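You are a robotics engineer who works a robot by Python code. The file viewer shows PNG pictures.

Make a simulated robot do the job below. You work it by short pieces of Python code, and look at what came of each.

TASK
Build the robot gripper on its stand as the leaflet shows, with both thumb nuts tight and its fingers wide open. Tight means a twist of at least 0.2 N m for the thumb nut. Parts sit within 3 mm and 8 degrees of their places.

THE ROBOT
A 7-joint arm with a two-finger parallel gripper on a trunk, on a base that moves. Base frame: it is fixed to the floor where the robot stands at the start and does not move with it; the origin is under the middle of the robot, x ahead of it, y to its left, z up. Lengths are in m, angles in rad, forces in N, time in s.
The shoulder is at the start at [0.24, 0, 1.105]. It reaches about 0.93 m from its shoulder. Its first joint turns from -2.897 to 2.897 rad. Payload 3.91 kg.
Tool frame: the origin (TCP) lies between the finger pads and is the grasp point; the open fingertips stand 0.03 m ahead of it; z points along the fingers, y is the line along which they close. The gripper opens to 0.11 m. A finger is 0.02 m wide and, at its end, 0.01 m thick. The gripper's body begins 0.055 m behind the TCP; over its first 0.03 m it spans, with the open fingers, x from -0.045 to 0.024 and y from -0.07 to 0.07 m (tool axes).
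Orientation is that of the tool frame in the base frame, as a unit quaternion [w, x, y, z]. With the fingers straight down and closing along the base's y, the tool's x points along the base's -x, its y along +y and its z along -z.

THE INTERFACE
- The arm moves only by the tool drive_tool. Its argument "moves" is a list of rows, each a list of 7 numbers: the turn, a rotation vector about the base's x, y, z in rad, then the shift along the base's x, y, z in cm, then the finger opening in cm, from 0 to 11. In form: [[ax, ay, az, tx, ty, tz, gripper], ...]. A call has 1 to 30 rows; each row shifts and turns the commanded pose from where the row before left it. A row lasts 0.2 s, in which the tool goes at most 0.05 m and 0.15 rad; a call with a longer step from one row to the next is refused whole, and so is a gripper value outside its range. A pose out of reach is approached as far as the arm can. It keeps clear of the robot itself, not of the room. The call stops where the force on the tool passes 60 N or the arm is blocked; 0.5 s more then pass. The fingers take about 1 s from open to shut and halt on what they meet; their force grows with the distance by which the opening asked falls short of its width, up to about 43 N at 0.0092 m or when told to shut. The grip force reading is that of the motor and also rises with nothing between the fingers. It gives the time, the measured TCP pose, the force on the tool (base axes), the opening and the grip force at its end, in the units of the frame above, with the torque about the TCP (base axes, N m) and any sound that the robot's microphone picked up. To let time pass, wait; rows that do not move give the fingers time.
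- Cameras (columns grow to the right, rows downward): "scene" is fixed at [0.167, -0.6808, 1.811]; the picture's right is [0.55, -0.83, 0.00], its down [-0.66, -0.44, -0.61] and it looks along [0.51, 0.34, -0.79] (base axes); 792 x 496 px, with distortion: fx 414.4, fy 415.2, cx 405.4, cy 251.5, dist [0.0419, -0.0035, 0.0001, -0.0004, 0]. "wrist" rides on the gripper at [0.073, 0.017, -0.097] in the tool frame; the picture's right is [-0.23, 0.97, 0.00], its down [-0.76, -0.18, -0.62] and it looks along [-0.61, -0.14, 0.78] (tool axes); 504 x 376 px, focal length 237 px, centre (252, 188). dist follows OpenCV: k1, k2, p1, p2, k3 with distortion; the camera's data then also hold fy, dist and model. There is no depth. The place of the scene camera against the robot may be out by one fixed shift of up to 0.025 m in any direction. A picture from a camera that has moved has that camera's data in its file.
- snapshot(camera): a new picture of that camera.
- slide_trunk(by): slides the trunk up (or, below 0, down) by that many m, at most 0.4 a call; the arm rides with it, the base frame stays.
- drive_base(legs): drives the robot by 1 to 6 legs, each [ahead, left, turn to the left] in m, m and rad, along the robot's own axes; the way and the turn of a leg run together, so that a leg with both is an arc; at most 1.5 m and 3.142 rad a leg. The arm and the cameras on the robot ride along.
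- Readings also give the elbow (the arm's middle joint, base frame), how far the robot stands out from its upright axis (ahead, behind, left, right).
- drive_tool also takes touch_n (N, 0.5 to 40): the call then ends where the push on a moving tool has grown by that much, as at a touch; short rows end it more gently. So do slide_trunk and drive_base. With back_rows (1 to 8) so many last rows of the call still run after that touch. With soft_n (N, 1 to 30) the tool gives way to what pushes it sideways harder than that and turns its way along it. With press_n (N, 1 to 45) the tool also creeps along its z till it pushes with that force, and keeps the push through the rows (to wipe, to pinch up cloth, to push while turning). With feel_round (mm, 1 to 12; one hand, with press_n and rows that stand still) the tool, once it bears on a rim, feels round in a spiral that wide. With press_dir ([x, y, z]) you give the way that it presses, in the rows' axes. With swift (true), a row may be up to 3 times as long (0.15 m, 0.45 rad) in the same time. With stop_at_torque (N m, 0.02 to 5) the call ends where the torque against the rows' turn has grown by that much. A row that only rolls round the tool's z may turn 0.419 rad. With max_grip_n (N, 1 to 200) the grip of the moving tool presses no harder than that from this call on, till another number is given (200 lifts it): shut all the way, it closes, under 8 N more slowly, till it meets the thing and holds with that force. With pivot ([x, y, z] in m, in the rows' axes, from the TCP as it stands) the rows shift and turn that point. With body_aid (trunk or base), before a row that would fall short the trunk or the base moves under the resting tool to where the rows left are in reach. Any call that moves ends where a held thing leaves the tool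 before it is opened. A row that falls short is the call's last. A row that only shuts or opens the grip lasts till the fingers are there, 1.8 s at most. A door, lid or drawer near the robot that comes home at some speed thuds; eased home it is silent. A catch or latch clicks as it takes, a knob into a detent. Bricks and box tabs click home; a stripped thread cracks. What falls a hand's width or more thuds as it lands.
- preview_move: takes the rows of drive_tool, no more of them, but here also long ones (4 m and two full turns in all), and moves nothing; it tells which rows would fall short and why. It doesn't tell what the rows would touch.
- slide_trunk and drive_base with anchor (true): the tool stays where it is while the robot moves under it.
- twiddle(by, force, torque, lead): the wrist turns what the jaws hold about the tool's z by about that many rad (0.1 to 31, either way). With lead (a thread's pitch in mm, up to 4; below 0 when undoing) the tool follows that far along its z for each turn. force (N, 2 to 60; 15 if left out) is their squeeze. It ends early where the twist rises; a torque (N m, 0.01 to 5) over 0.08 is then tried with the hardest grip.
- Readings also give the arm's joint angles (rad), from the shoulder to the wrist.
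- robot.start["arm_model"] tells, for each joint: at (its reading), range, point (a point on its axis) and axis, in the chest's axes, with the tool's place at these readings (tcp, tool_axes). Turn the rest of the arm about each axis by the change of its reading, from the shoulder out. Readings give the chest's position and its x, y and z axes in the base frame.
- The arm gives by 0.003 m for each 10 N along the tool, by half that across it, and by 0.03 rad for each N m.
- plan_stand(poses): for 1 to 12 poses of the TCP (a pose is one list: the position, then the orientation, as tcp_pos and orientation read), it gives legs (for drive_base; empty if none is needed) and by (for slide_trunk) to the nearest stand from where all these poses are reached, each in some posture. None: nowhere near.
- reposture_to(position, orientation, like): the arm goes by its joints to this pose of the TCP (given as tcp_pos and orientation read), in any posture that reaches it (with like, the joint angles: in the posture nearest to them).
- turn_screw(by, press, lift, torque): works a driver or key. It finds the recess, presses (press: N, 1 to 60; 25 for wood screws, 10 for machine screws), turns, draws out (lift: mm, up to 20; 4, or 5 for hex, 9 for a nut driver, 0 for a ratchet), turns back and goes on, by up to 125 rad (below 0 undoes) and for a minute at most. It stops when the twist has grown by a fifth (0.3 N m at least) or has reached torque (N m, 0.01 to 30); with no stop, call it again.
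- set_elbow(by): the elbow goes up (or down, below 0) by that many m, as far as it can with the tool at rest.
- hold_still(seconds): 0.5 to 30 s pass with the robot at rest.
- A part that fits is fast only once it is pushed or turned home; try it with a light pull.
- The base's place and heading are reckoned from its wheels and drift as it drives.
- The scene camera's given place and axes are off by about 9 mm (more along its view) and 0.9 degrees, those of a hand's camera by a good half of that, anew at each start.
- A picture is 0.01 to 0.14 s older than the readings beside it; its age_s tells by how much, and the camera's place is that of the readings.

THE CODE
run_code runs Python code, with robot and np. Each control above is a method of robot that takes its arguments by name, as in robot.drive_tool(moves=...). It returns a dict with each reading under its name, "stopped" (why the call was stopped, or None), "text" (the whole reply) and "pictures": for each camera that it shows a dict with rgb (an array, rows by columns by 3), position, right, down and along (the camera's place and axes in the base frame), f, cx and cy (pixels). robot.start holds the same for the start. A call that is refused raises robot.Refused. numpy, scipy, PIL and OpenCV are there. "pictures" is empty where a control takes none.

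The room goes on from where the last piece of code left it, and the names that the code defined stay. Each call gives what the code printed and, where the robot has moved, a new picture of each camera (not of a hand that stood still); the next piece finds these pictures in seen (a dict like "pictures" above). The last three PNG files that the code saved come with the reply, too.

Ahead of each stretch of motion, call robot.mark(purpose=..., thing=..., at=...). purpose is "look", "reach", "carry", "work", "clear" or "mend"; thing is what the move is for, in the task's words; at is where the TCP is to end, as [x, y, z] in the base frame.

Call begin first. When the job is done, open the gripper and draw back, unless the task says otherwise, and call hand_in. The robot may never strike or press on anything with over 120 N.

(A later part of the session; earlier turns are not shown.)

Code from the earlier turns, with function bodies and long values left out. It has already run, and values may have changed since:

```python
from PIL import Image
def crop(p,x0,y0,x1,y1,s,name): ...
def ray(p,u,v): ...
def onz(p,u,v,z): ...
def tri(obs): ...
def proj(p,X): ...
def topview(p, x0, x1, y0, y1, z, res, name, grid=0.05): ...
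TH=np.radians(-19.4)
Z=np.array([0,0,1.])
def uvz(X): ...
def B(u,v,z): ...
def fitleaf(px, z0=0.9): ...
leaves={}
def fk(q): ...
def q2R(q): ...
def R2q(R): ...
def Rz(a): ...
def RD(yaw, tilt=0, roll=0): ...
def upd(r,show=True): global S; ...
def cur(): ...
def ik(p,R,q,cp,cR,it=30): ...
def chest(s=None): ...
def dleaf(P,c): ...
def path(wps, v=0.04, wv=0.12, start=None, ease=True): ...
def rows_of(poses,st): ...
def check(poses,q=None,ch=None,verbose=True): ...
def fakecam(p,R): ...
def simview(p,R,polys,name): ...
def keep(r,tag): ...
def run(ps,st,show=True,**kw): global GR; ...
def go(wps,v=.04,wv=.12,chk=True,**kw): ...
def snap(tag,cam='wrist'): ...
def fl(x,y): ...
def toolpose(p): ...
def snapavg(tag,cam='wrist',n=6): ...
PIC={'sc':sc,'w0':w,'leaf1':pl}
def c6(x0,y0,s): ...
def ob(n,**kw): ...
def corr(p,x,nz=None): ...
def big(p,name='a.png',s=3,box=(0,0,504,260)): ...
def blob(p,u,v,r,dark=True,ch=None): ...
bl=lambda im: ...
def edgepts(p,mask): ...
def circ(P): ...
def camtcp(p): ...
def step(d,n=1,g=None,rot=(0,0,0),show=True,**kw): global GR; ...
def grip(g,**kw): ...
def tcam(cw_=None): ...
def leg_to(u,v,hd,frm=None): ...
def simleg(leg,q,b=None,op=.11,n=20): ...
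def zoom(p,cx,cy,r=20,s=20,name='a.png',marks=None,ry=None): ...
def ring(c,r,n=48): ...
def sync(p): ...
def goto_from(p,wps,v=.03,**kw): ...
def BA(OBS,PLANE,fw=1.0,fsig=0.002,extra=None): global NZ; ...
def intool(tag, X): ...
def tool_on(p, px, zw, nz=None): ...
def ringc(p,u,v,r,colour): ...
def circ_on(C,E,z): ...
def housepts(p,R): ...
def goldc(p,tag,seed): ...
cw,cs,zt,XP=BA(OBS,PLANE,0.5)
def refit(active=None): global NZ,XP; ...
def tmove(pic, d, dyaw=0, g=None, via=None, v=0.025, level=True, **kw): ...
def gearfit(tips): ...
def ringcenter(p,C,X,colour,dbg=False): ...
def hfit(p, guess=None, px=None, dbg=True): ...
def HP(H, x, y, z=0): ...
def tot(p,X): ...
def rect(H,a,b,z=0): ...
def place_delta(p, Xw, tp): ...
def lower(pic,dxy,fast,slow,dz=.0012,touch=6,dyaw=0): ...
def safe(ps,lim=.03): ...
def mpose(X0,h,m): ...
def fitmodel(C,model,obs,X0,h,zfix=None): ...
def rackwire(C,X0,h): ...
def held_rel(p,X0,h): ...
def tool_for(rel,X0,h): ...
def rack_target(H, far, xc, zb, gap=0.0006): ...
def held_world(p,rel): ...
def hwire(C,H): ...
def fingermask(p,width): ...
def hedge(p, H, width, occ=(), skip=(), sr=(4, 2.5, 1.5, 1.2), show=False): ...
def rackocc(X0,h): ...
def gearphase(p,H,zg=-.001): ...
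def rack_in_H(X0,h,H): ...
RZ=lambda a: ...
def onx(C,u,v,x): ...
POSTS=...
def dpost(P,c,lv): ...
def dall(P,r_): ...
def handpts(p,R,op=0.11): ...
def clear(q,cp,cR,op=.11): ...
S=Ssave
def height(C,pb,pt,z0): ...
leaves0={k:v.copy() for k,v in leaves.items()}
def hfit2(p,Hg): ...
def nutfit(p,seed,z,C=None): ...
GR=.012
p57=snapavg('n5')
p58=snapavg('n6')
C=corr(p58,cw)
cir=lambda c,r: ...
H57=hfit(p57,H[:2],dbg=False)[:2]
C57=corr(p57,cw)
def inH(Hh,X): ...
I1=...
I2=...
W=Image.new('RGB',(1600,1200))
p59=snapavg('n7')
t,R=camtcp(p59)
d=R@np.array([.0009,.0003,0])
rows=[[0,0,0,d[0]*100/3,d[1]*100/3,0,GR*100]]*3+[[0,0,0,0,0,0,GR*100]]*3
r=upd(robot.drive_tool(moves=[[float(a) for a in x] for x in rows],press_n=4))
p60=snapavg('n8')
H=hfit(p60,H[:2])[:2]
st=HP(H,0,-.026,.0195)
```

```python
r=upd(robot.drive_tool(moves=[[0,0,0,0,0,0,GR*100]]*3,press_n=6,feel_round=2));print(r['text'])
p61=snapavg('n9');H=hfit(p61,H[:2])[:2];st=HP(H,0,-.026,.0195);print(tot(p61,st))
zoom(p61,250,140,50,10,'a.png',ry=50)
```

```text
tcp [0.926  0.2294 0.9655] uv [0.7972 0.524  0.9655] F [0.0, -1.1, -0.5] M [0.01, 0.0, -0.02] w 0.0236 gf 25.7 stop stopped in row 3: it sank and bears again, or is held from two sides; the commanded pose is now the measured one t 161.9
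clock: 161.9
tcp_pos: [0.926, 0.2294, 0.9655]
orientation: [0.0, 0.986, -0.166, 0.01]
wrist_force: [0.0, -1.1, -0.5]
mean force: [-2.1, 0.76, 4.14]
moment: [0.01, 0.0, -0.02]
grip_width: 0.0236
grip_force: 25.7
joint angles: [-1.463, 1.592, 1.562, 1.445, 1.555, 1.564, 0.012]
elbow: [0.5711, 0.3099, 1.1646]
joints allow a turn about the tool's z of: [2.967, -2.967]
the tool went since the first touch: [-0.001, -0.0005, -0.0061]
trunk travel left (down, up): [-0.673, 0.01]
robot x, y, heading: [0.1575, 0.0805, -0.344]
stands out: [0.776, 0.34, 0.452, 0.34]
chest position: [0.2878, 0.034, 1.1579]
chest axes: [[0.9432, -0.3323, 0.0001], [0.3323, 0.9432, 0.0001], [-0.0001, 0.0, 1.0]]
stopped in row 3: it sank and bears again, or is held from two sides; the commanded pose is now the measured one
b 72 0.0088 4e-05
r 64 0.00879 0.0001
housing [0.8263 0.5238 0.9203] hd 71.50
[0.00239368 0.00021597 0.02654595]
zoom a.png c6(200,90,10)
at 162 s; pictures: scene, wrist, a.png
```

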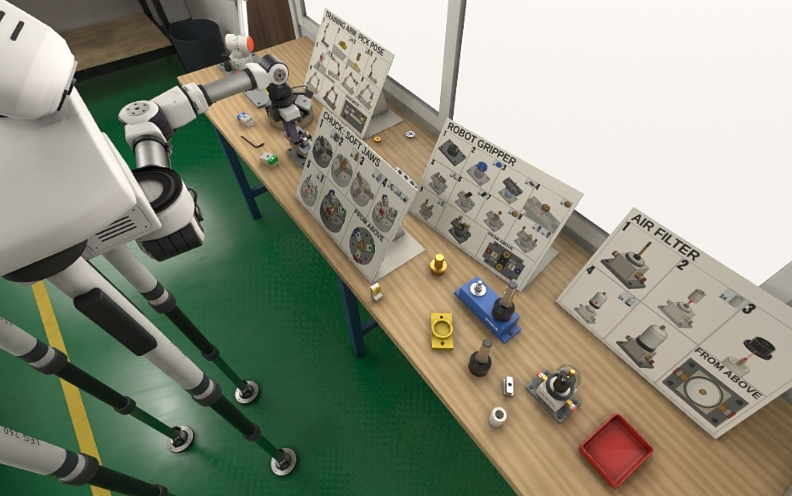

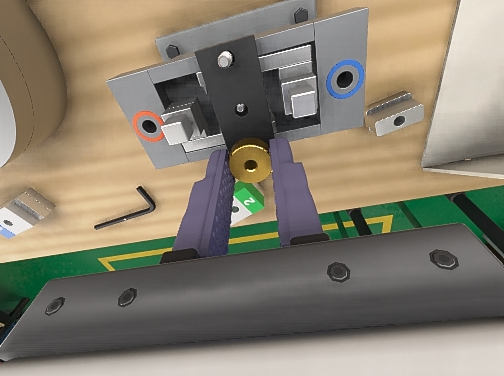

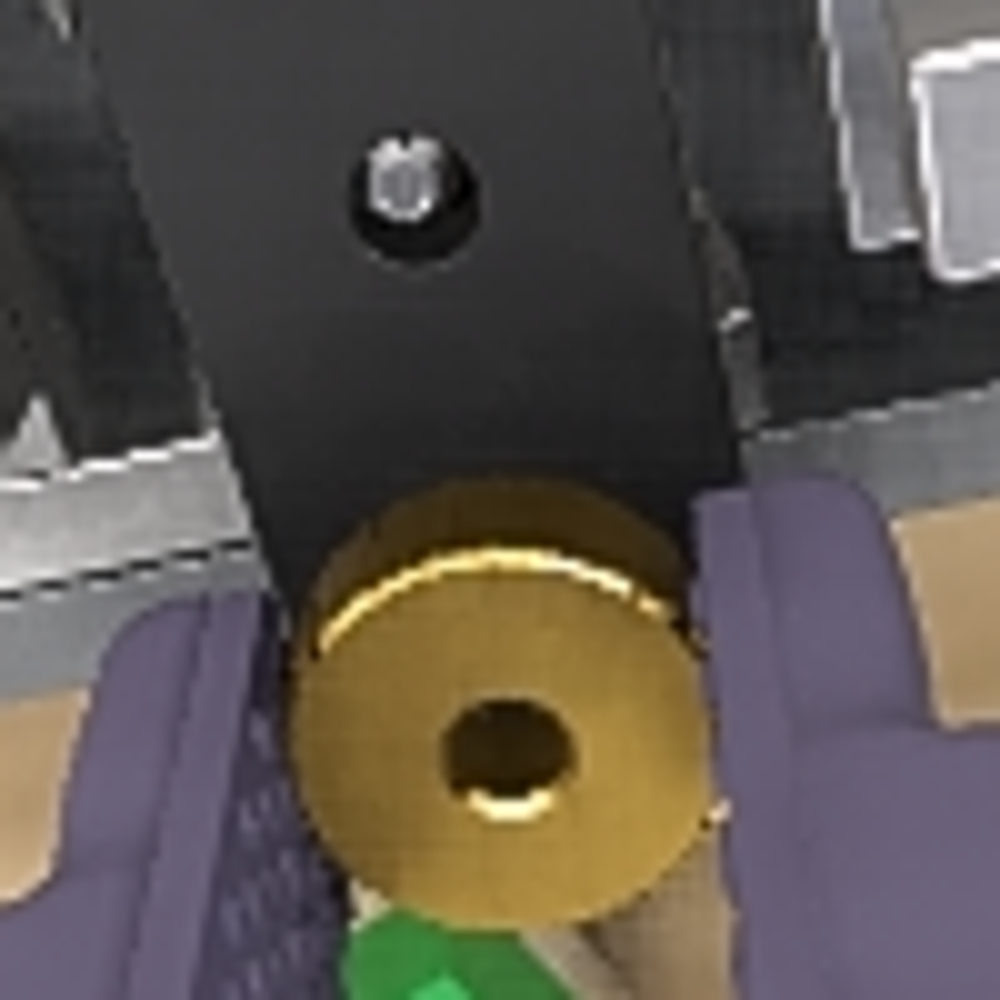

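```python
t,R=cur()
for sg in (1,-1):
    check([(t-Z*.005,RD(161+sg*a),.035) for a in range(0,171,10)])
    check([(t-Z*.005,RD(161+sg*a),.035) for a in range(0,91,10)])
print(nutfit(p61,(250,170),.0235))
```

```text
18 rows; clear {'upper': (0.374, 'chuck'), 'elbow': (0.327, 'chuck'), 'fore': (0.124, 'chuck'), 'wrist': (0.101, 'chuck'), 'hand': (0.066, 'chuck')} ikerr 0.0001 lim 0.05 q [-1.45  1.6   1.59  1.43  1.53  1.56 -2.95] elbow uv [0.44 0.48 1.17]
10 rows; clear {'upper': (0.374, 'chuck'), 'elbow': (0.327, 'chuck'), 'fore': (0.124, 'chuck'), 'wrist': (0.101, 'chuck'), 'hand': (0.066, 'chuck')} ikerr 0.0001 lim 0.43 q [-1.45  1.6   1.58  1.43  1.55  1.57 -1.55] elbow uv [0.44 0.48 1.17]
18 rows; clear {'upper': (0.373, 'chuck'), 'elbow': (0.326, 'chuck'), 'fore': (0.124, 'chuck'), 'wrist': (0.101, 'chuck'), 'hand': (0.052, 'chuck')} ikerr 0.0001 lim 0.02 q [-1.45  1.58  1.56  1.43  1.56  1.58  2.98] elbow uv [0.44 0.48 1.16]
10 rows; clear {'upper': (0.373, 'chuck'), 'elbow': (0.326, 'chuck'), 'fore': (0.124, 'chuck'), 'wrist': (0.101, 'chuck'), 'hand': (0.052, 'chuck')} ikerr 0.0001 lim 0.43 q [-1.45  1.58  1.57  1.43  1.56  1.58  1.59] elbow uv [0.44 0.48 1.16]
(array([-0.17897291, -0.04231616,  0.0235    ]), np.float64(0.24090921849183256))
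at 162 s; pictures: none, as the robot has not moved
```

```python
r=upd(robot.twiddle(by=12.6,force=15,torque=.35,lead=1.0));print(r['text'])
p62=snapavg('n10');big(p62)
```

```text
tcp [0.927  0.2294 0.9623] uv [0.7982 0.5243 0.9623] F [-0.3, -0.1, -0.9] M [-0.02, -0.03, 0.0] w 0.0377 gf 0.0 stop None t 210.0
clock: 210.0
tcp_pos: [0.927, 0.2294, 0.9623]
orientation: [-0.001, 0.983, -0.185, 0.008]
wrist_force: [-0.3, -0.1, -0.9]
mean force: [-0.04, -0.07, 0.1]
moment: [-0.02, -0.03, 0.0]
grip_width: 0.0377
grip_force: 0.0
joint angles: [-1.45, 1.724, 1.721, 1.443, 1.403, 1.428, 0.059]
elbow: [0.5713, 0.3049, 1.2068]
trunk travel left (down, up): [-0.673, 0.01]
robot x, y, heading: [0.1574, 0.0805, -0.344]
stands out: [0.776, 0.34, 0.452, 0.34]
chest position: [0.2878, 0.034, 1.158]
chest axes: [[0.9432, -0.3323, 0.0], [0.3323, 0.9432, 0.0], [0.0, 0.0, 1.0]]
fingers rolled: 12.601
strokes: 6
at 210 s; pictures: scene, wrist, a.png
```

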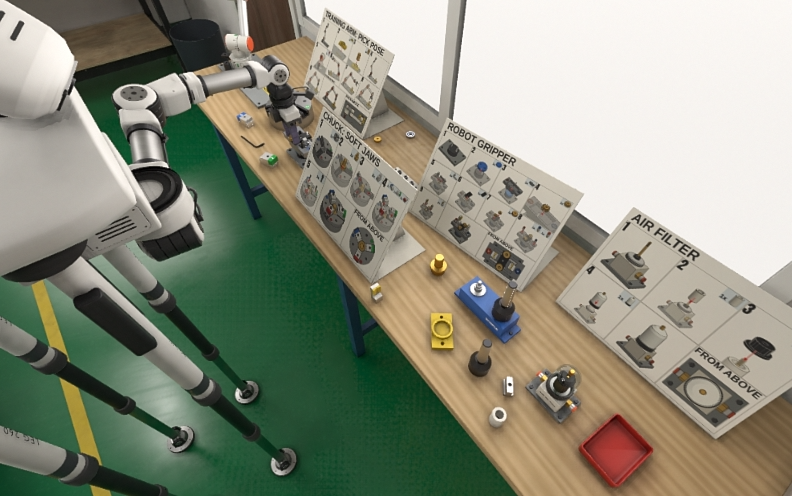

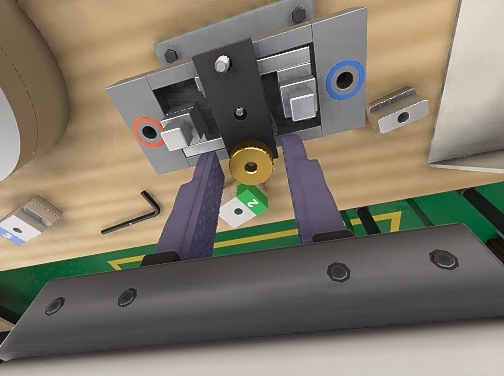

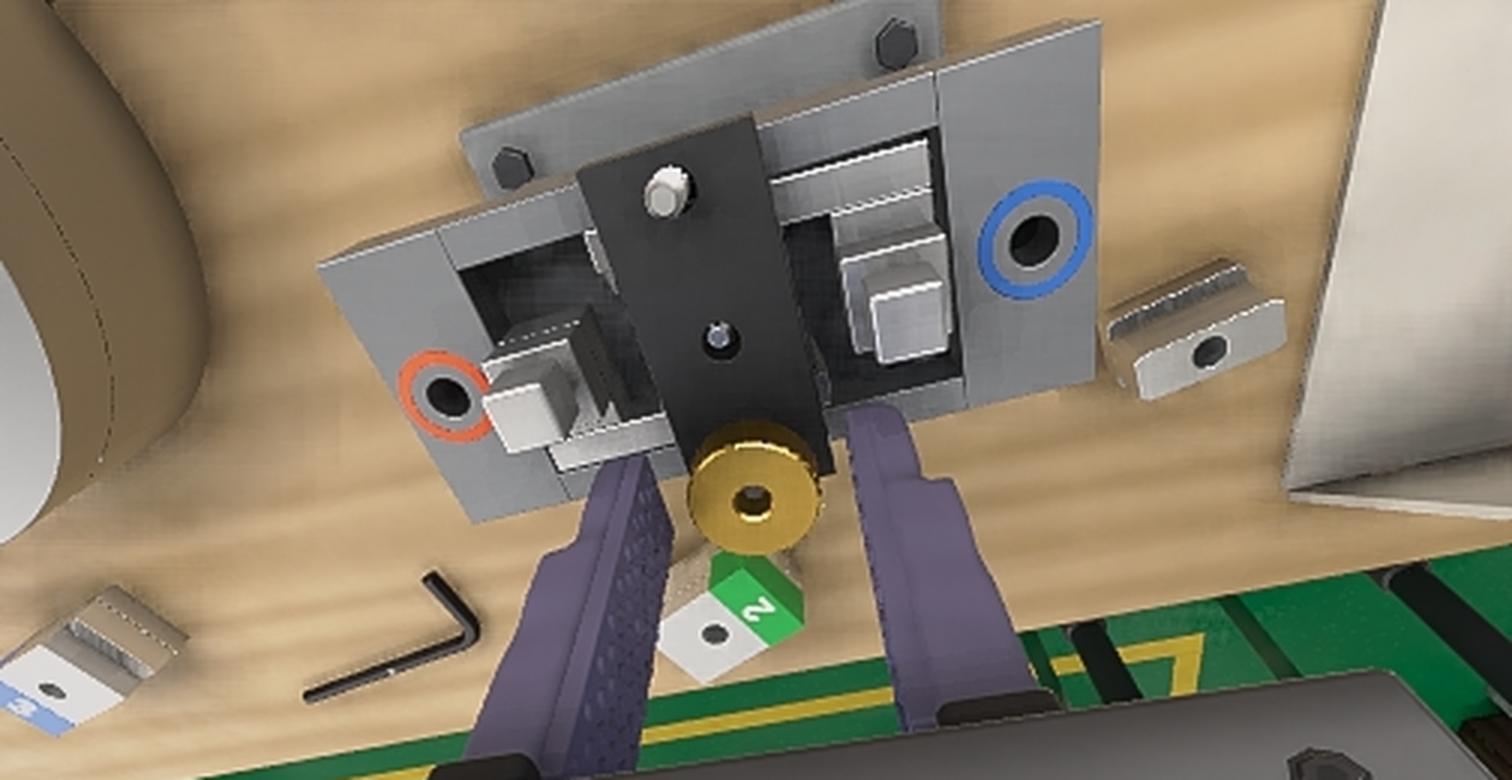

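```python
H=hfit(p62,H[:2])[:2];st=HP(H,0,-.026,.0195);print(tot(p62,st))
def nutH(p,seed,Hh,y):
    C=corr(p,cw);out=[]
    im=p['rgb'].astype(float)
    for z in (.016,.018,.020,.022,.024):
        X=onz(C,*seed,Hh[0][2]+z);out.append((z,(inH(Hh,X)[:2]*1000).round(2)))
    return out
I1=zoom(p61,250,160,30,13,None,ry=35);I2=zoom(p62,250,160,30,13,None,ry=35)
W=Image.new('RGB',(1560,910));W.paste(I1,(0,0));W.paste(I2,(780,0));W.save('a.png')
```

```text
b 72 0.00887 3e-05
r 63 0.00887 0.0001
housing [0.8248 0.5254 0.9211] hd 70.95
[0.00112338 0.00011188 0.02426129]
zoom None c6(220,125,13)
zoom None c6(220,125,13)
at 210 s; pictures: a.png
```

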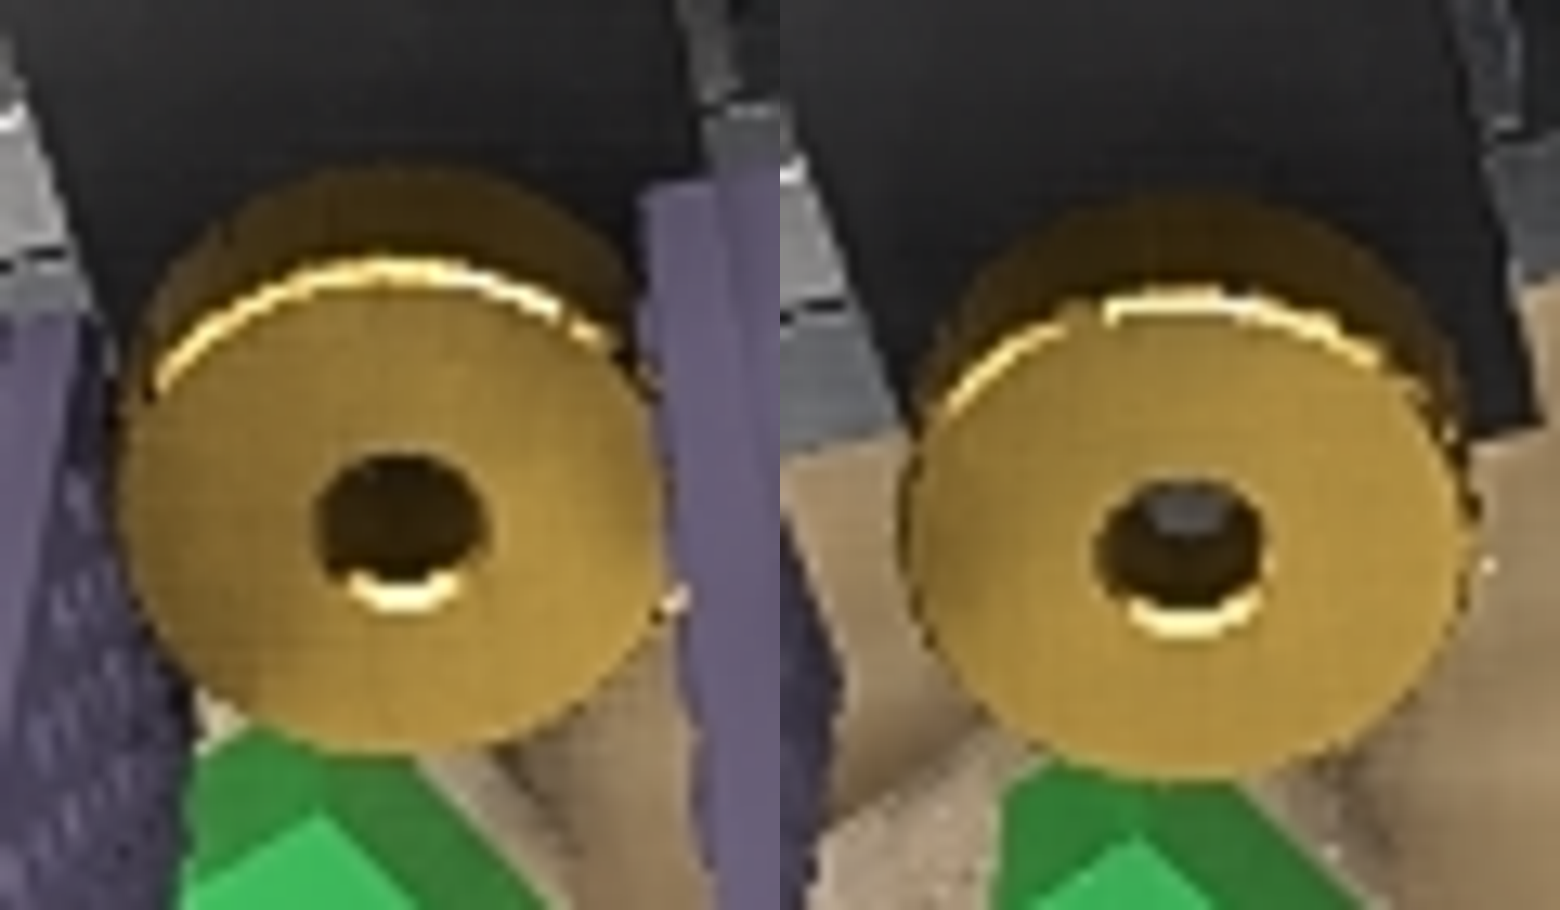

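```python
r=upd(robot.twiddle(by=31,force=15,torque=.35,lead=1.0));print(r['text'])
p63=snapavg('n11');big(p63)
H=hfit(p63,H[:2])[:2];st=HP(H,0,-.026,.0195);print(tot(p63,st))
```

```text
tcp [0.9288 0.2301 0.9615] uv [0.7996 0.5255 0.9615] F [-0.4, 0.1, -0.6] M [0.0, -0.02, 0.01] w 0.0375 gf 0.0 stop the twist at the wrist rose to the torque asked for t 269.3
clock: 269.3
tcp_pos: [0.9288, 0.2301, 0.9615]
orientation: [-0.004, 0.765, -0.644, 0.007]
wrist_force: [-0.4, 0.1, -0.6]
mean force: [0.12, -0.03, -0.28]
moment: [0.0, -0.02, 0.01]
grip_width: 0.0375
grip_force: 0.0
joint angles: [-1.449, 1.726, 1.728, 1.436, 1.396, 1.421, 1.094]
elbow: [0.5713, 0.3049, 1.2068]
trunk travel left (down, up): [-0.673, 0.01]
robot x, y, heading: [0.1574, 0.0805, -0.344]
stands out: [0.737, 0.34, 0.446, 0.34]
chest position: [0.2878, 0.034, 1.158]
chest axes: [[0.9432, -0.3323, 0.0], [0.3323, 0.9432, 0.0], [0.0, 0.0, 1.0]]
fingers rolled: 13.491
strokes: 7
stopped: the twist at the wrist rose to the torque asked for
b 72 0.00881 6e-05
r 72 0.00875 0.0
housing [0.8251 0.5256 0.9208] hd 71.25
[ 1.70440554e-03 -7.62538571e-06  2.22391400e-02]
at 269 s; pictures: scene, wrist, a.png
```

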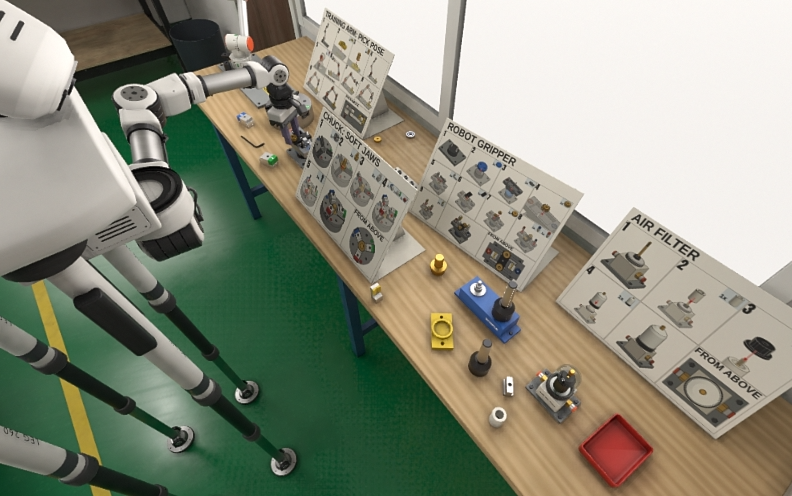

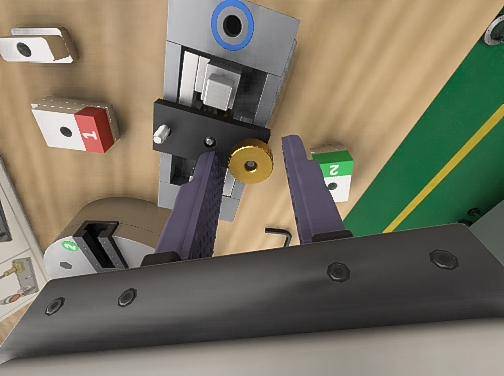

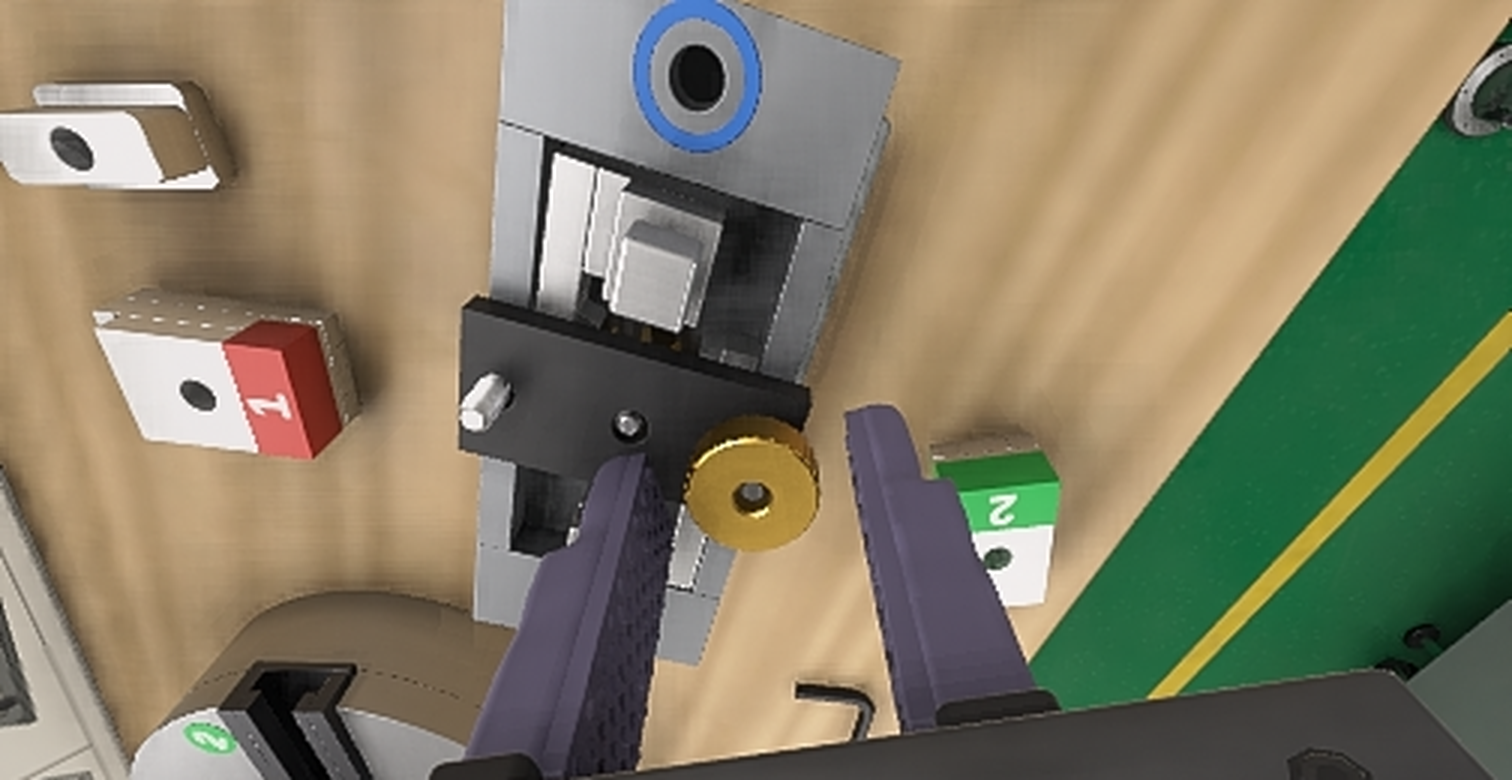

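```python
print(leaves0); print(leaves); print(POSTS)
for k in sorted(XP): 
    if k.startswith('A_') : print(k,uvz(XP[k]).round(4))
print(list(PIC.keys()))
```

```text
{'chuck': array([[ 0.78118737,  0.10744477,  0.853     ],
       [ 0.64963829, -0.28773575,  0.853     ],
       [ 0.79258636, -0.33532081,  1.1102444 ],
       [ 0.92413545,  0.05985972,  1.1102444 ]]), 'grip': array([[ 0.92735557, -0.22412633,  0.853     ],
       [ 0.84616352, -0.6363968 ,  0.853     ],
       [ 0.99446234, -0.66560259,  1.11056027],
       [ 1.07565439, -0.25333212,  1.11056027]]), 'arm': array([[1.26723202, 0.49834855, 0.853     ],
       [1.13635861, 0.10239594, 0.853     ],
       [1.27637784, 0.05611567, 1.1086924 ],
       [1.40725125, 0.45206828, 1.1086924 ]]), 'air': array([[ 0.86934304, -0.72673029,  0.85      ],
       [ 0.73708498, -1.12536271,  0.85      ],
       [ 0.87991877, -1.17275203,  1.107174  ],
       [ 1.01217683, -0.77411961,  1.107174  ]])}
{'chuck': array([[ 0.78634798,  0.11419254,  0.853     ],
       [ 0.65479889, -0.28098799,  0.853     ],
       [ 0.79774697, -0.32857305,  1.1102444 ],
       [ 0.92929605,  0.06660748,  1.1102444 ]]), 'grip': array([[ 0.93251618, -0.21737857,  0.853     ],
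       [ 0.85132413, -0.62964904,  0.853     ],
       [ 0.99962295, -0.65885483,  1.11056027],
       [ 1.080815  , -0.24658436,  1.11056027]]), 'arm': array([[1.27239263, 0.50509631, 0.853     ],
       [1.14151922, 0.1091437 , 0.853     ],
       [1.28153844, 0.06286343, 1.1086924 ],
       [1.41241185, 0.45881604, 1.1086924 ]]), 'air': array([[ 0.87450365, -0.71998253,  0.85      ],
       [ 0.74224559, -1.11861495,  0.85      ],
       [ 0.88507938, -1.16600427,  1.107174  ],
       [ 1.01733744, -0.76737185,  1.107174  ]])}
{'holder1': (array([ 0.73092315, -0.61778145,  0.85      ]), [(0.94, 0.026), (1.026, 0.013)]), 'holder2': (array([ 0.60135965, -0.63143977,  0.85      ]), [(0.9, 0.026), (0.98, 0.011)]), 'gold': (array([1.02556658, 0.10638702, 0.85      ]), [(0.902, 0.02)]), 'chuckbody': (array([1.08898703, 0.39787089, 0.85      ]), [(0.925, 0.088)]), 'goldpin': (array([ 0.79423421, -0.40789408,  0.85      ]), [(0.908, 0.022)])}
A_FL [0.8539 0.5633 0.8616]
A_FR [0.8546 0.4693 0.862 ]
A_Hb [0.8233 0.4576 0.9207]
A_Hr [0.8228 0.5765 0.9206]
A_NL [0.7923 0.5628 0.862 ]
A_axle [1.0929 0.3169 0.8887]
A_b1 [0.9462 0.3775 0.862 ]
A_b2 [0.9457 0.3188 0.8597]
A_bb [1.1842 0.3831 0.8597]
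A_cFR [0.8656 0.4605 0.8606]
A_cNL [0.7822 0.5735 0.8592]
A_fblue [0.9995 0.4093 0.8873]
A_fred [0.9998 0.3656 0.8884]
A_g1 [0.7282 0.5513 0.8797]
A_g2 [0.7001 0.5376 0.8807]
A_g4 [0.6864 0.5662 0.88  ]
A_g5 [0.7058 0.5238 0.8799]
A_gear [1.2132 0.304  0.8615]
A_gold [0.9315 0.4409 0.9005]
A_gpl [1.1371 0.1163 0.852 ]
A_green [0.7094 0.5546 0.8799]
A_hblue [1.0864 0.3748 0.8833]
A_hc1 [1.0558 0.3819 0.8813]
A_hc2 [1.1145 0.3883 0.8813]
A_hc3 [1.1302 0.2484 0.8796]
A_hc4 [1.0707 0.2417 0.8795]
A_hred [1.0991 0.2578 0.8819]
A_hs1 [0.9993 0.3442 0.8669]
A_hs2 [0.9991 0.4301 0.8668]
A_pk1 [1.0657 0.3577 0.8821]
A_pk2 [1.11   0.3621 0.879 ]
A_pk3 [1.1195 0.2729 0.8794]
A_pk4 [1.0753 0.2699 0.8818]
A_pl [0.8921 0.3613 0.8523]
A_rAb [1.157  0.2176 0.85  ]
A_rAi [1.1618 0.2116 0.8609]
A_rAt [1.157  0.2167 0.8607]
A_rBb [1.2028 0.2586 0.85  ]
A_rBt [1.2029 0.2589 0.8607]
A_rFb1 [1.1882 0.1631 0.85  ]
A_rFb2 [1.2078 0.173  0.8502]
A_rFm1 [1.193  0.154  0.9057]
A_rFm2 [1.2122 0.1641 0.9056]
A_rFs2 [1.2179 0.1531 0.8699]
A_rFt1 [1.1883 0.1626 0.9051]
A_rFt2 [1.2077 0.1727 0.9052]
A_rFy1 [1.1953 0.1483 0.9051]
A_rFy2 [1.215  0.1587 0.9056]
A_rP1 [1.1985 0.2376 0.8714]
A_rP2 [1.2119 0.2491 0.8706]
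A_rP3 [1.2233 0.2364 0.8709]
A_rP4 [1.2103 0.2243 0.8706]
A_rQ1 [1.2034 0.2372 0.8843]
A_rQ2 [1.2114 0.2448 0.8839]
A_rQ3 [1.2193 0.2359 0.8839]
A_rQ4 [1.2113 0.2283 0.8837]
A_redj [0.94   0.5677 0.8806]
A_rt1 [1.1666 0.2093 0.8607]
A_rt6 [1.1902 0.2303 0.8601]
A_sF [1.1183 0.3195 0.901 ]
A_sN [1.0666 0.3132 0.9002]
A_thick [0.8236 0.5002 0.8995]
A_thin [0.8235 0.5323 0.8995]
A_tn1 [0.7702 0.4016 0.8761]
A_tn2 [0.9593 0.5137 0.8762]
['sc', 'w0', 'leaf1', 'way1', 'way2', 'way3', 'sc2', 'way3b', 'way4', 'way5', 'discheld', 'st1', 'st2', 'st3', 'st4', 'st5', 'ov1', 'ov2', 'h1', 'h2', 'hheld', 'h3', 'h4', 'h5', 'g1', 'g2', 'g3', 'g4', 'g5', 'g6', 'g7', 'r1', 'r2', 'r3', 'r4', 'r5', 'r6', 'r7', 'r8', 's1', 's2', 's3', 's4', 's5', 's6', 's7', 's8', 'B0', 'b1', 'b2', 'b3', 'C0', 'b4', 'b5', 'b6', 'b7', 'n1', 'n2', 'n3', 'n4', 'n5', 'n6', 'n7', 'n8', 'n9', 'n10', 'n11']
at 269 s; pictures: none, as the robot has not moved
```

```python
def getp(k):
    p=PIC[k]; return p
W=Image.new('RGB',(1512,1128))
for i,k in enumerate(['ov1','ov2','r1','r2','b1','b2','C0','n1','way3']):
    W.paste(Image.fromarray(PIC[k]['rgb']).resize((504,376)),((i%3)*504,(i//3)*376))
W.save('a.png')
im=Image.fromarray(PIC['leaf1']['rgb']);print(im.size);im.resize((im.size[0]*3,im.size[1]*3),Image.BICUBIC).save('b.png')
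```

```text
(504, 376)
at 269 s; pictures: a.png, b.png
```

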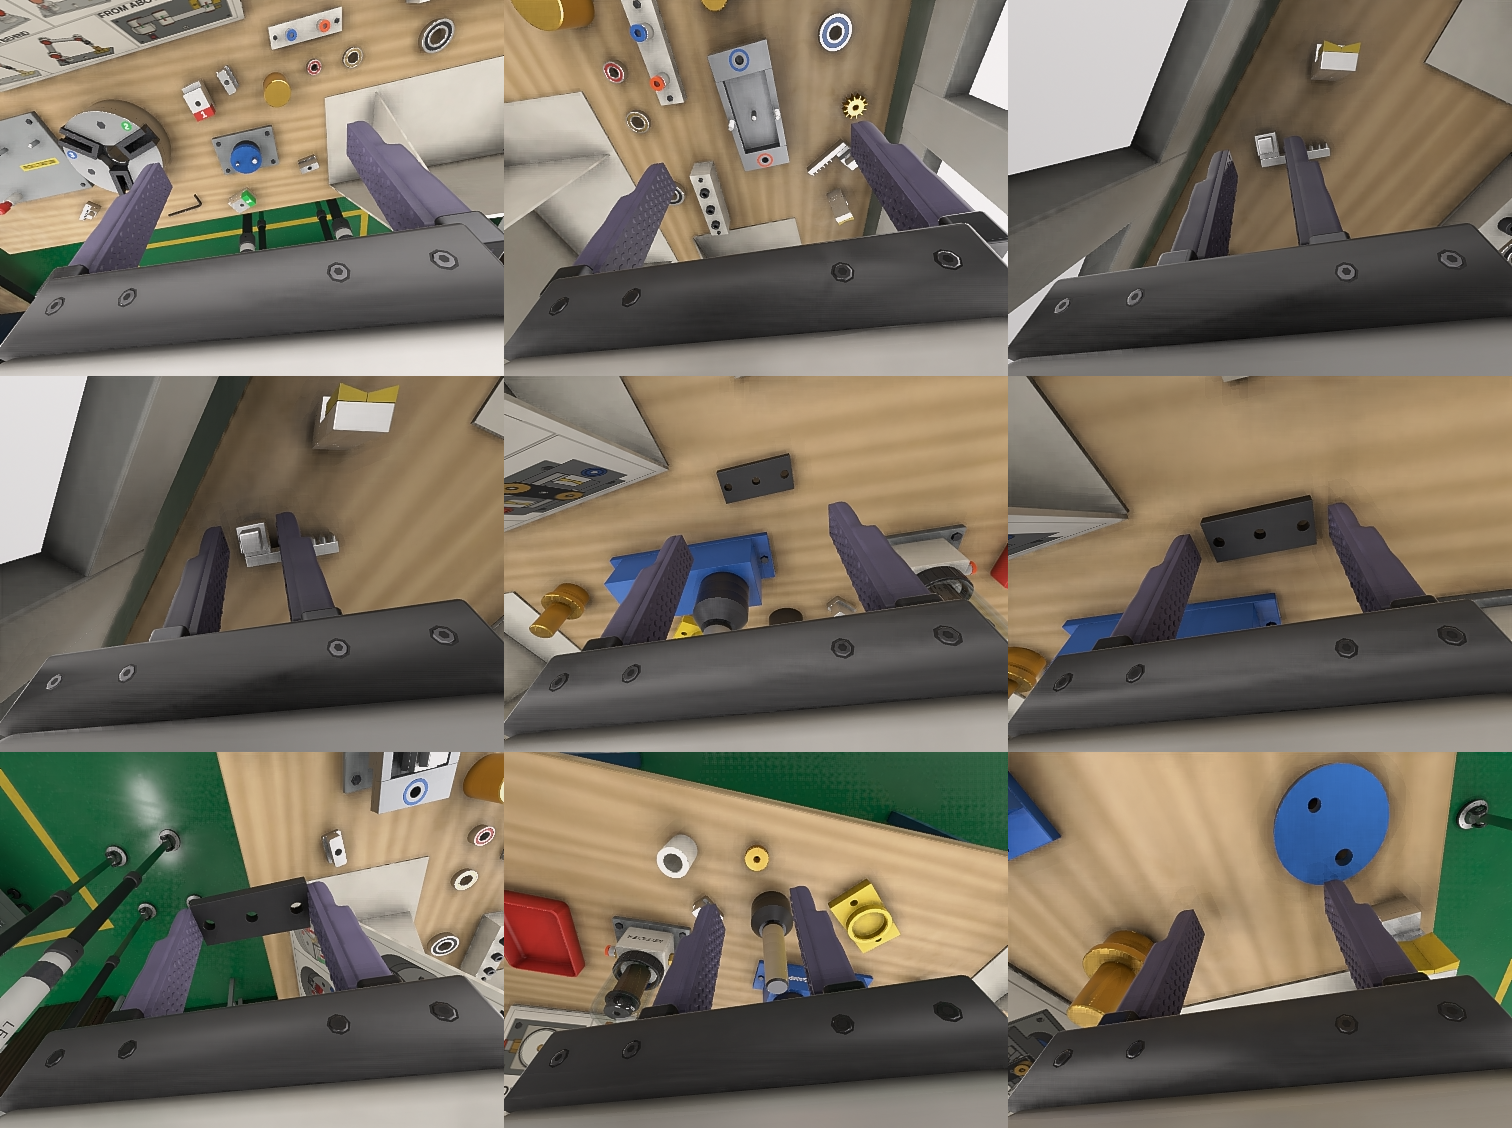

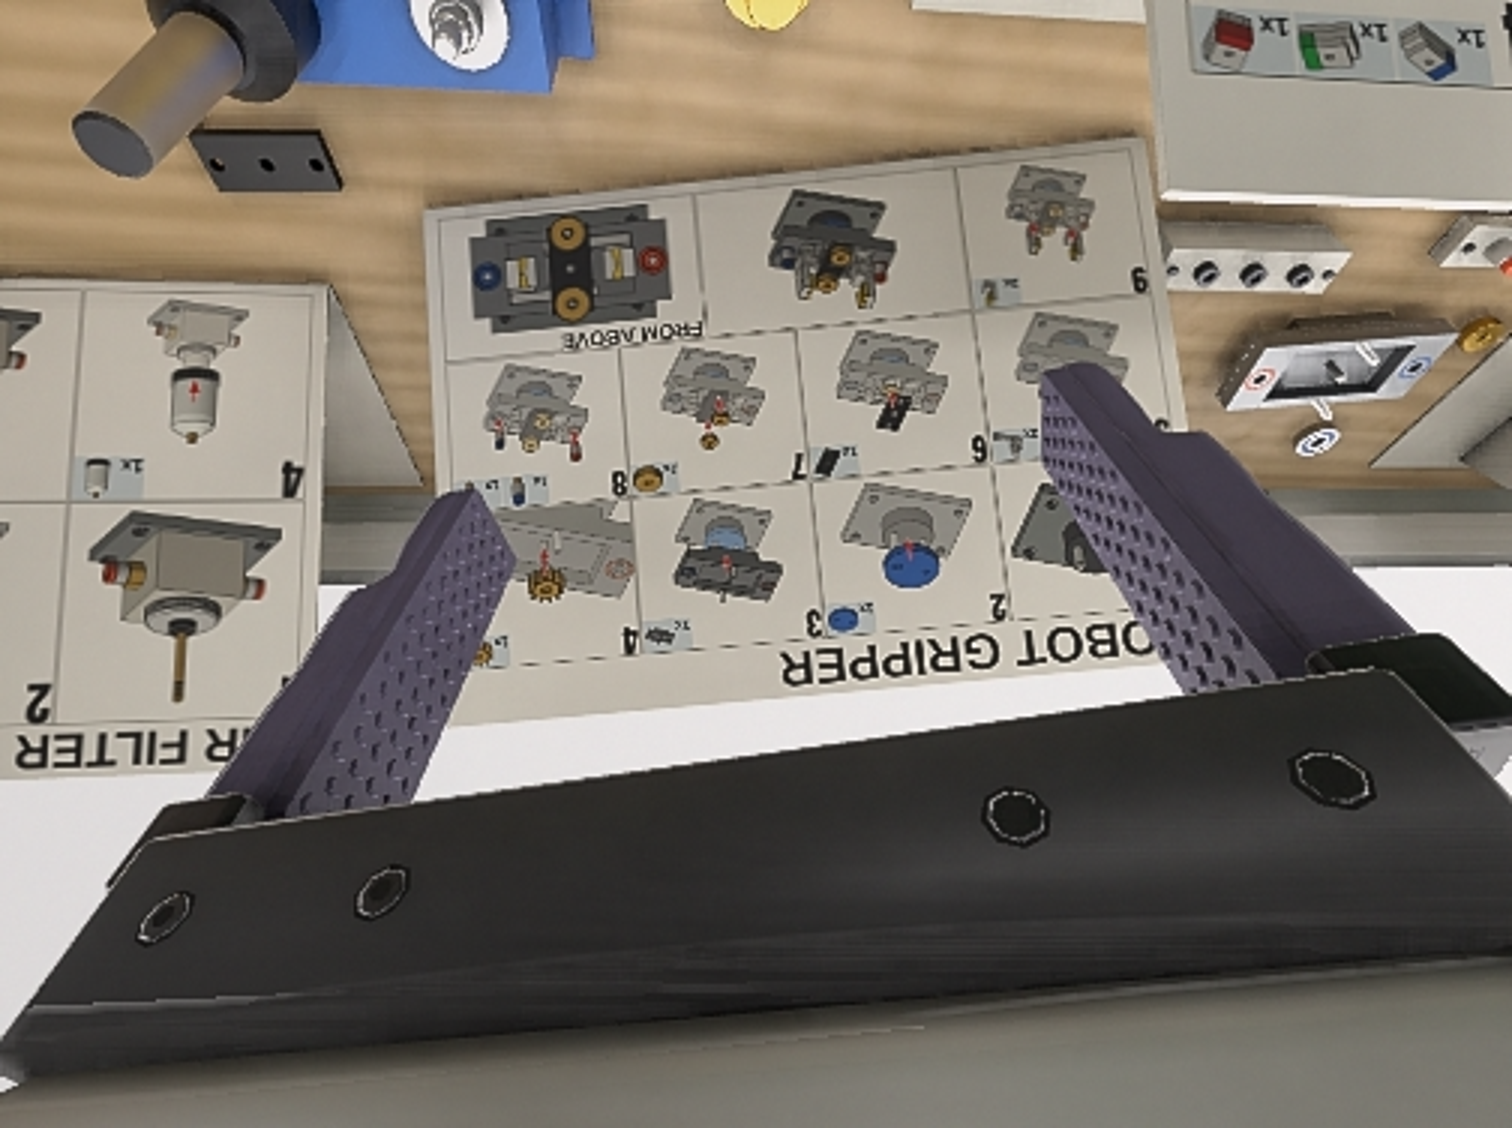

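```python
lv=dict(leaves)
for k in leaves: leaves[k]=leaves0[k].copy()
def stand(u,v,hd=TH,cz=1.158):
    cR=Rz(hd);return B(u,v,cz)+cR@[.139,.001,0],cR
q0=np.array(S['joint angles'])
chA=stand(.297,.465)
for yaw in range(-40,260,20):
    q=q0.copy();q[6]=np.radians(161-yaw)-.5
    q,e=ik(B(1.073,.437,.8815),RD(yaw),q,*chA,it=100);o,el=clear(q,*chA,.04)
    print(yaw,round(e,4),{k:(round(v[0],3),v[1]) for k,v in o.items()},q.round(2))
```

```text
-40 0.0 {'upper': (np.float64(0.21), 'chuckbody'), 'elbow': (np.float64(0.178), 'chuckbody'), 'fore': (np.float64(0.047), 'arm'), 'wrist': (np.float64(-0.0), 'arm'), 'hand': (np.float64(0.003), 'arm')} [-0.74  1.65  1.83  1.64  1.51  1.31  2.62]
-20 0.0 {'upper': (np.float64(0.21), 'chuckbody'), 'elbow': (np.float64(0.178), 'chuckbody'), 'fore': (np.float64(0.047), 'arm'), 'wrist': (np.float64(-0.0), 'arm'), 'hand': (np.float64(0.001), 'arm')} [-0.74  1.65  1.83  1.64  1.51  1.31  2.27]
0 0.0 {'upper': (np.float64(0.21), 'chuckbody'), 'elbow': (np.float64(0.178), 'chuckbody'), 'fore': (np.float64(0.047), 'arm'), 'wrist': (np.float64(-0.0), 'arm'), 'hand': (np.float64(0.001), 'arm')} [-0.74  1.65  1.83  1.64  1.51  1.31  1.92]
20 0.0 {'upper': (np.float64(0.21), 'chuckbody'), 'elbow': (np.float64(0.178), 'chuckbody'), 'fore': (np.float64(0.047), 'arm'), 'wrist': (np.float64(-0.0), 'arm'), 'hand': (np.float64(0.005), 'arm')} [-0.74  1.65  1.83  1.64  1.51  1.31  1.57]
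40 0.0 {'upper': (np.float64(0.21), 'chuckbody'), 'elbow': (np.float64(0.178), 'chuckbody'), 'fore': (np.float64(0.047), 'arm'), 'wrist': (np.float64(-0.0), 'arm'), 'hand': (np.float64(0.006), 'arm')} [-0.74  1.65  1.83  1.64  1.51  1.31  1.22]
60 0.0 {'upper': (np.float64(0.21), 'chuckbody'), 'elbow': (np.float64(0.178), 'chuckbody'), 'fore': (np.float64(0.047), 'arm'), 'wrist': (np.float64(-0.0), 'arm'), 'hand': (np.float64(0.002), 'arm')} [-0.74  1.65  1.83  1.64  1.51  1.31  0.87]
80 0.0 {'upper': (np.float64(0.21), 'chuckbody'), 'elbow': (np.float64(0.178), 'chuckbody'), 'fore': (np.float64(0.047), 'arm'), 'wrist': (np.float64(-0.0), 'arm'), 'hand': (np.float64(0.002), 'arm')} [-0.74  1.65  1.83  1.64  1.51  1.31  0.53]
100 0.0 {'upper': (np.float64(0.21), 'chuckbody'), 'elbow': (np.float64(0.178), 'chuckbody'), 'fore': (np.float64(0.047), 'arm'), 'wrist': (np.float64(-0.0), 'arm'), 'hand': (np.float64(0.001), 'arm')} [-0.74  1.65  1.83  1.64  1.51  1.31  0.18]
120 0.0 {'upper': (np.float64(0.21), 'chuckbody'), 'elbow': (np.float64(0.178), 'chuckbody'), 'fore': (np.float64(0.047), 'arm'), 'wrist': (np.float64(-0.0), 'arm'), 'hand': (np.float64(0.002), 'arm')} [-0.74  1.65  1.83  1.64  1.51  1.31 -0.17]
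140 0.0 {'upper': (np.float64(0.21), 'chuckbody'), 'elbow': (np.float64(0.178), 'chuckbody'), 'fore': (np.float64(0.047), 'arm'), 'wrist': (np.float64(-0.0), 'arm'), 'hand': (np.float64(0.004), 'arm')} [-0.74  1.65  1.83  1.64  1.51  1.31 -0.52]
160 0.0 {'upper': (np.float64(0.21), 'chuckbody'), 'elbow': (np.float64(0.178), 'chuckbody'), 'fore': (np.float64(0.047), 'arm'), 'wrist': (np.float64(-0.0), 'arm'), 'hand': (np.float64(0.004), 'arm')} [-0.74  1.65  1.83  1.64  1.51  1.31 -0.87]
180 0.0 {'upper': (np.float64(0.21), 'chuckbody'), 'elbow': (np.float64(0.178), 'chuckbody'), 'fore': (np.float64(0.047), 'arm'), 'wrist': (np.float64(-0.0), 'arm'), 'hand': (np.float64(0.001), 'arm')} [-0.74  1.65  1.83  1.64  1.51  1.31 -1.22]
200 0.0 {'upper': (np.float64(0.21), 'chuckbody'), 'elbow': (np.float64(0.178), 'chuckbody'), 'fore': (np.float64(0.047), 'arm'), 'wrist': (np.float64(-0.0), 'arm'), 'hand': (np.float64(0.005), 'arm')} [-0.74  1.65  1.83  1.64  1.51  1.31 -1.57]
220 0.0 {'upper': (np.float64(0.21), 'chuckbody'), 'elbow': (np.float64(0.178), 'chuckbody'), 'fore': (np.float64(0.047), 'arm'), 'wrist': (np.float64(-0.0), 'arm'), 'hand': (np.float64(0.002), 'arm')} [-0.74  1.65  1.83  1.64  1.51  1.31 -1.92]
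240 0.0 {'upper': (np.float64(0.21), 'chuckbody'), 'elbow': (np.float64(0.178), 'chuckbody'), 'fore': (np.float64(0.047), 'arm'), 'wrist': (np.float64(-0.0), 'arm'), 'hand': (np.float64(0.003), 'arm')} [-0.74  1.65  1.83  1.64  1.51  1.31 -2.27]
at 269 s; pictures: none, as the robot has not moved
```

```python
def ev(pos,R,ch,op=.04,q=None,yaw=None):
    q=q0.copy() if q is None else q.copy()
    yaw=np.degrees(np.arctan2(-R[1,0],-R[0,0])) if yaw is None else yaw
    best=None
    q[6]=np.clip(np.radians(161-yaw)-.6,-2.8,2.8)
    q,e=ik(pos,R,q,*ch,it=100);o,el=clear(q,*ch,op);return q,e,o
for tilt in (6,10,14):
  for yaw in (10,25,40,55,71,85):
    R=RD(yaw,tilt);pos=B(1.073,.437,.857)-R[:,2]*.025
    q,e,o=ev(pos,R,chA)
    print(tilt,yaw,{k:round(float(v[0]),3) for k,v in o.items()},q.round(2))
```

```text
6 10 {'upper': 0.225, 'elbow': 0.192, 'fore': 0.068, 'wrist': 0.012, 'hand': 0.003} [-0.74  1.69  1.87  1.72  1.6   1.25  1.65]
6 25 {'upper': 0.226, 'elbow': 0.194, 'fore': 0.067, 'wrist': 0.013, 'hand': 0.006} [-0.72  1.7   1.87  1.71  1.59  1.28  1.39]
6 40 {'upper': 0.226, 'elbow': 0.194, 'fore': 0.065, 'wrist': 0.013, 'hand': 0.007} [-0.71  1.7   1.87  1.68  1.57  1.3   1.13]
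6 55 {'upper': 0.224, 'elbow': 0.193, 'fore': 0.063, 'wrist': 0.012, 'hand': 0.006} [-0.69  1.7   1.87  1.66  1.55  1.32  0.89]
6 71 {'upper': 0.222, 'elbow': 0.19, 'fore': 0.058, 'wrist': 0.01, 'hand': 0.008} [-0.68  1.69  1.87  1.63  1.53  1.35  0.63]
6 85 {'upper': 0.22, 'elbow': 0.188, 'fore': 0.054, 'wrist': 0.008, 'hand': 0.0} [-0.67  1.68  1.87  1.61  1.51  1.37  0.41]
10 10 {'upper': 0.235, 'elbow': 0.203, 'fore': 0.081, 'wrist': 0.02, 'hand': 0.003} [-0.74  1.73  1.9   1.77  1.66  1.22  1.57]
10 25 {'upper': 0.236, 'elbow': 0.204, 'fore': 0.08, 'wrist': 0.021, 'hand': 0.008} [-0.71  1.73  1.9   1.74  1.64  1.26  1.32]
10 40 {'upper': 0.235, 'elbow': 0.204, 'fore': 0.078, 'wrist': 0.021, 'hand': 0.012} [-0.68  1.73  1.91  1.71  1.61  1.3   1.07]
10 55 {'upper': 0.231, 'elbow': 0.202, 'fore': 0.074, 'wrist': 0.02, 'hand': 0.012} [-0.66  1.72  1.91  1.67  1.58  1.34  0.84]
10 71 {'upper': 0.227, 'elbow': 0.198, 'fore': 0.068, 'wrist': 0.017, 'hand': 0.01} [-0.64  1.71  1.9   1.62  1.54  1.38  0.6 ]
10 85 {'upper': 0.225, 'elbow': 0.194, 'fore': 0.061, 'wrist': 0.014, 'hand': 0.002} [-0.63  1.7   1.89  1.58  1.51  1.41  0.39]
14 10 {'upper': 0.243, 'elbow': 0.214, 'fore': 0.093, 'wrist': 0.027, 'hand': 0.006} [-0.73  1.76  1.93  1.82  1.73  1.19  1.5 ]
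14 25 {'upper': 0.238, 'elbow': 0.214, 'fore': 0.093, 'wrist': 0.029, 'hand': 0.009} [-0.69  1.76  1.94  1.78  1.7   1.24  1.25]
14 40 {'upper': 0.232, 'elbow': 0.213, 'fore': 0.09, 'wrist': 0.029, 'hand': 0.016} [-0.65  1.76  1.94  1.73  1.66  1.3   1.01]
14 55 {'upper': 0.227, 'elbow': 0.21, 'fore': 0.085, 'wrist': 0.028, 'hand': 0.018} [-0.62  1.75  1.94  1.67  1.61  1.36  0.79]
14 71 {'upper': 0.221, 'elbow': 0.205, 'fore': 0.076, 'wrist': 0.025, 'hand': 0.015} [-0.59  1.74  1.94  1.61  1.55  1.41  0.57]
14 85 {'upper': 0.217, 'elbow': 0.199, 'fore': 0.067, 'wrist': 0.021, 'hand': 0.008} [-0.58  1.72  1.93  1.55  1.5   1.45  0.37]
at 269 s; pictures: none, as the robot has not moved
```

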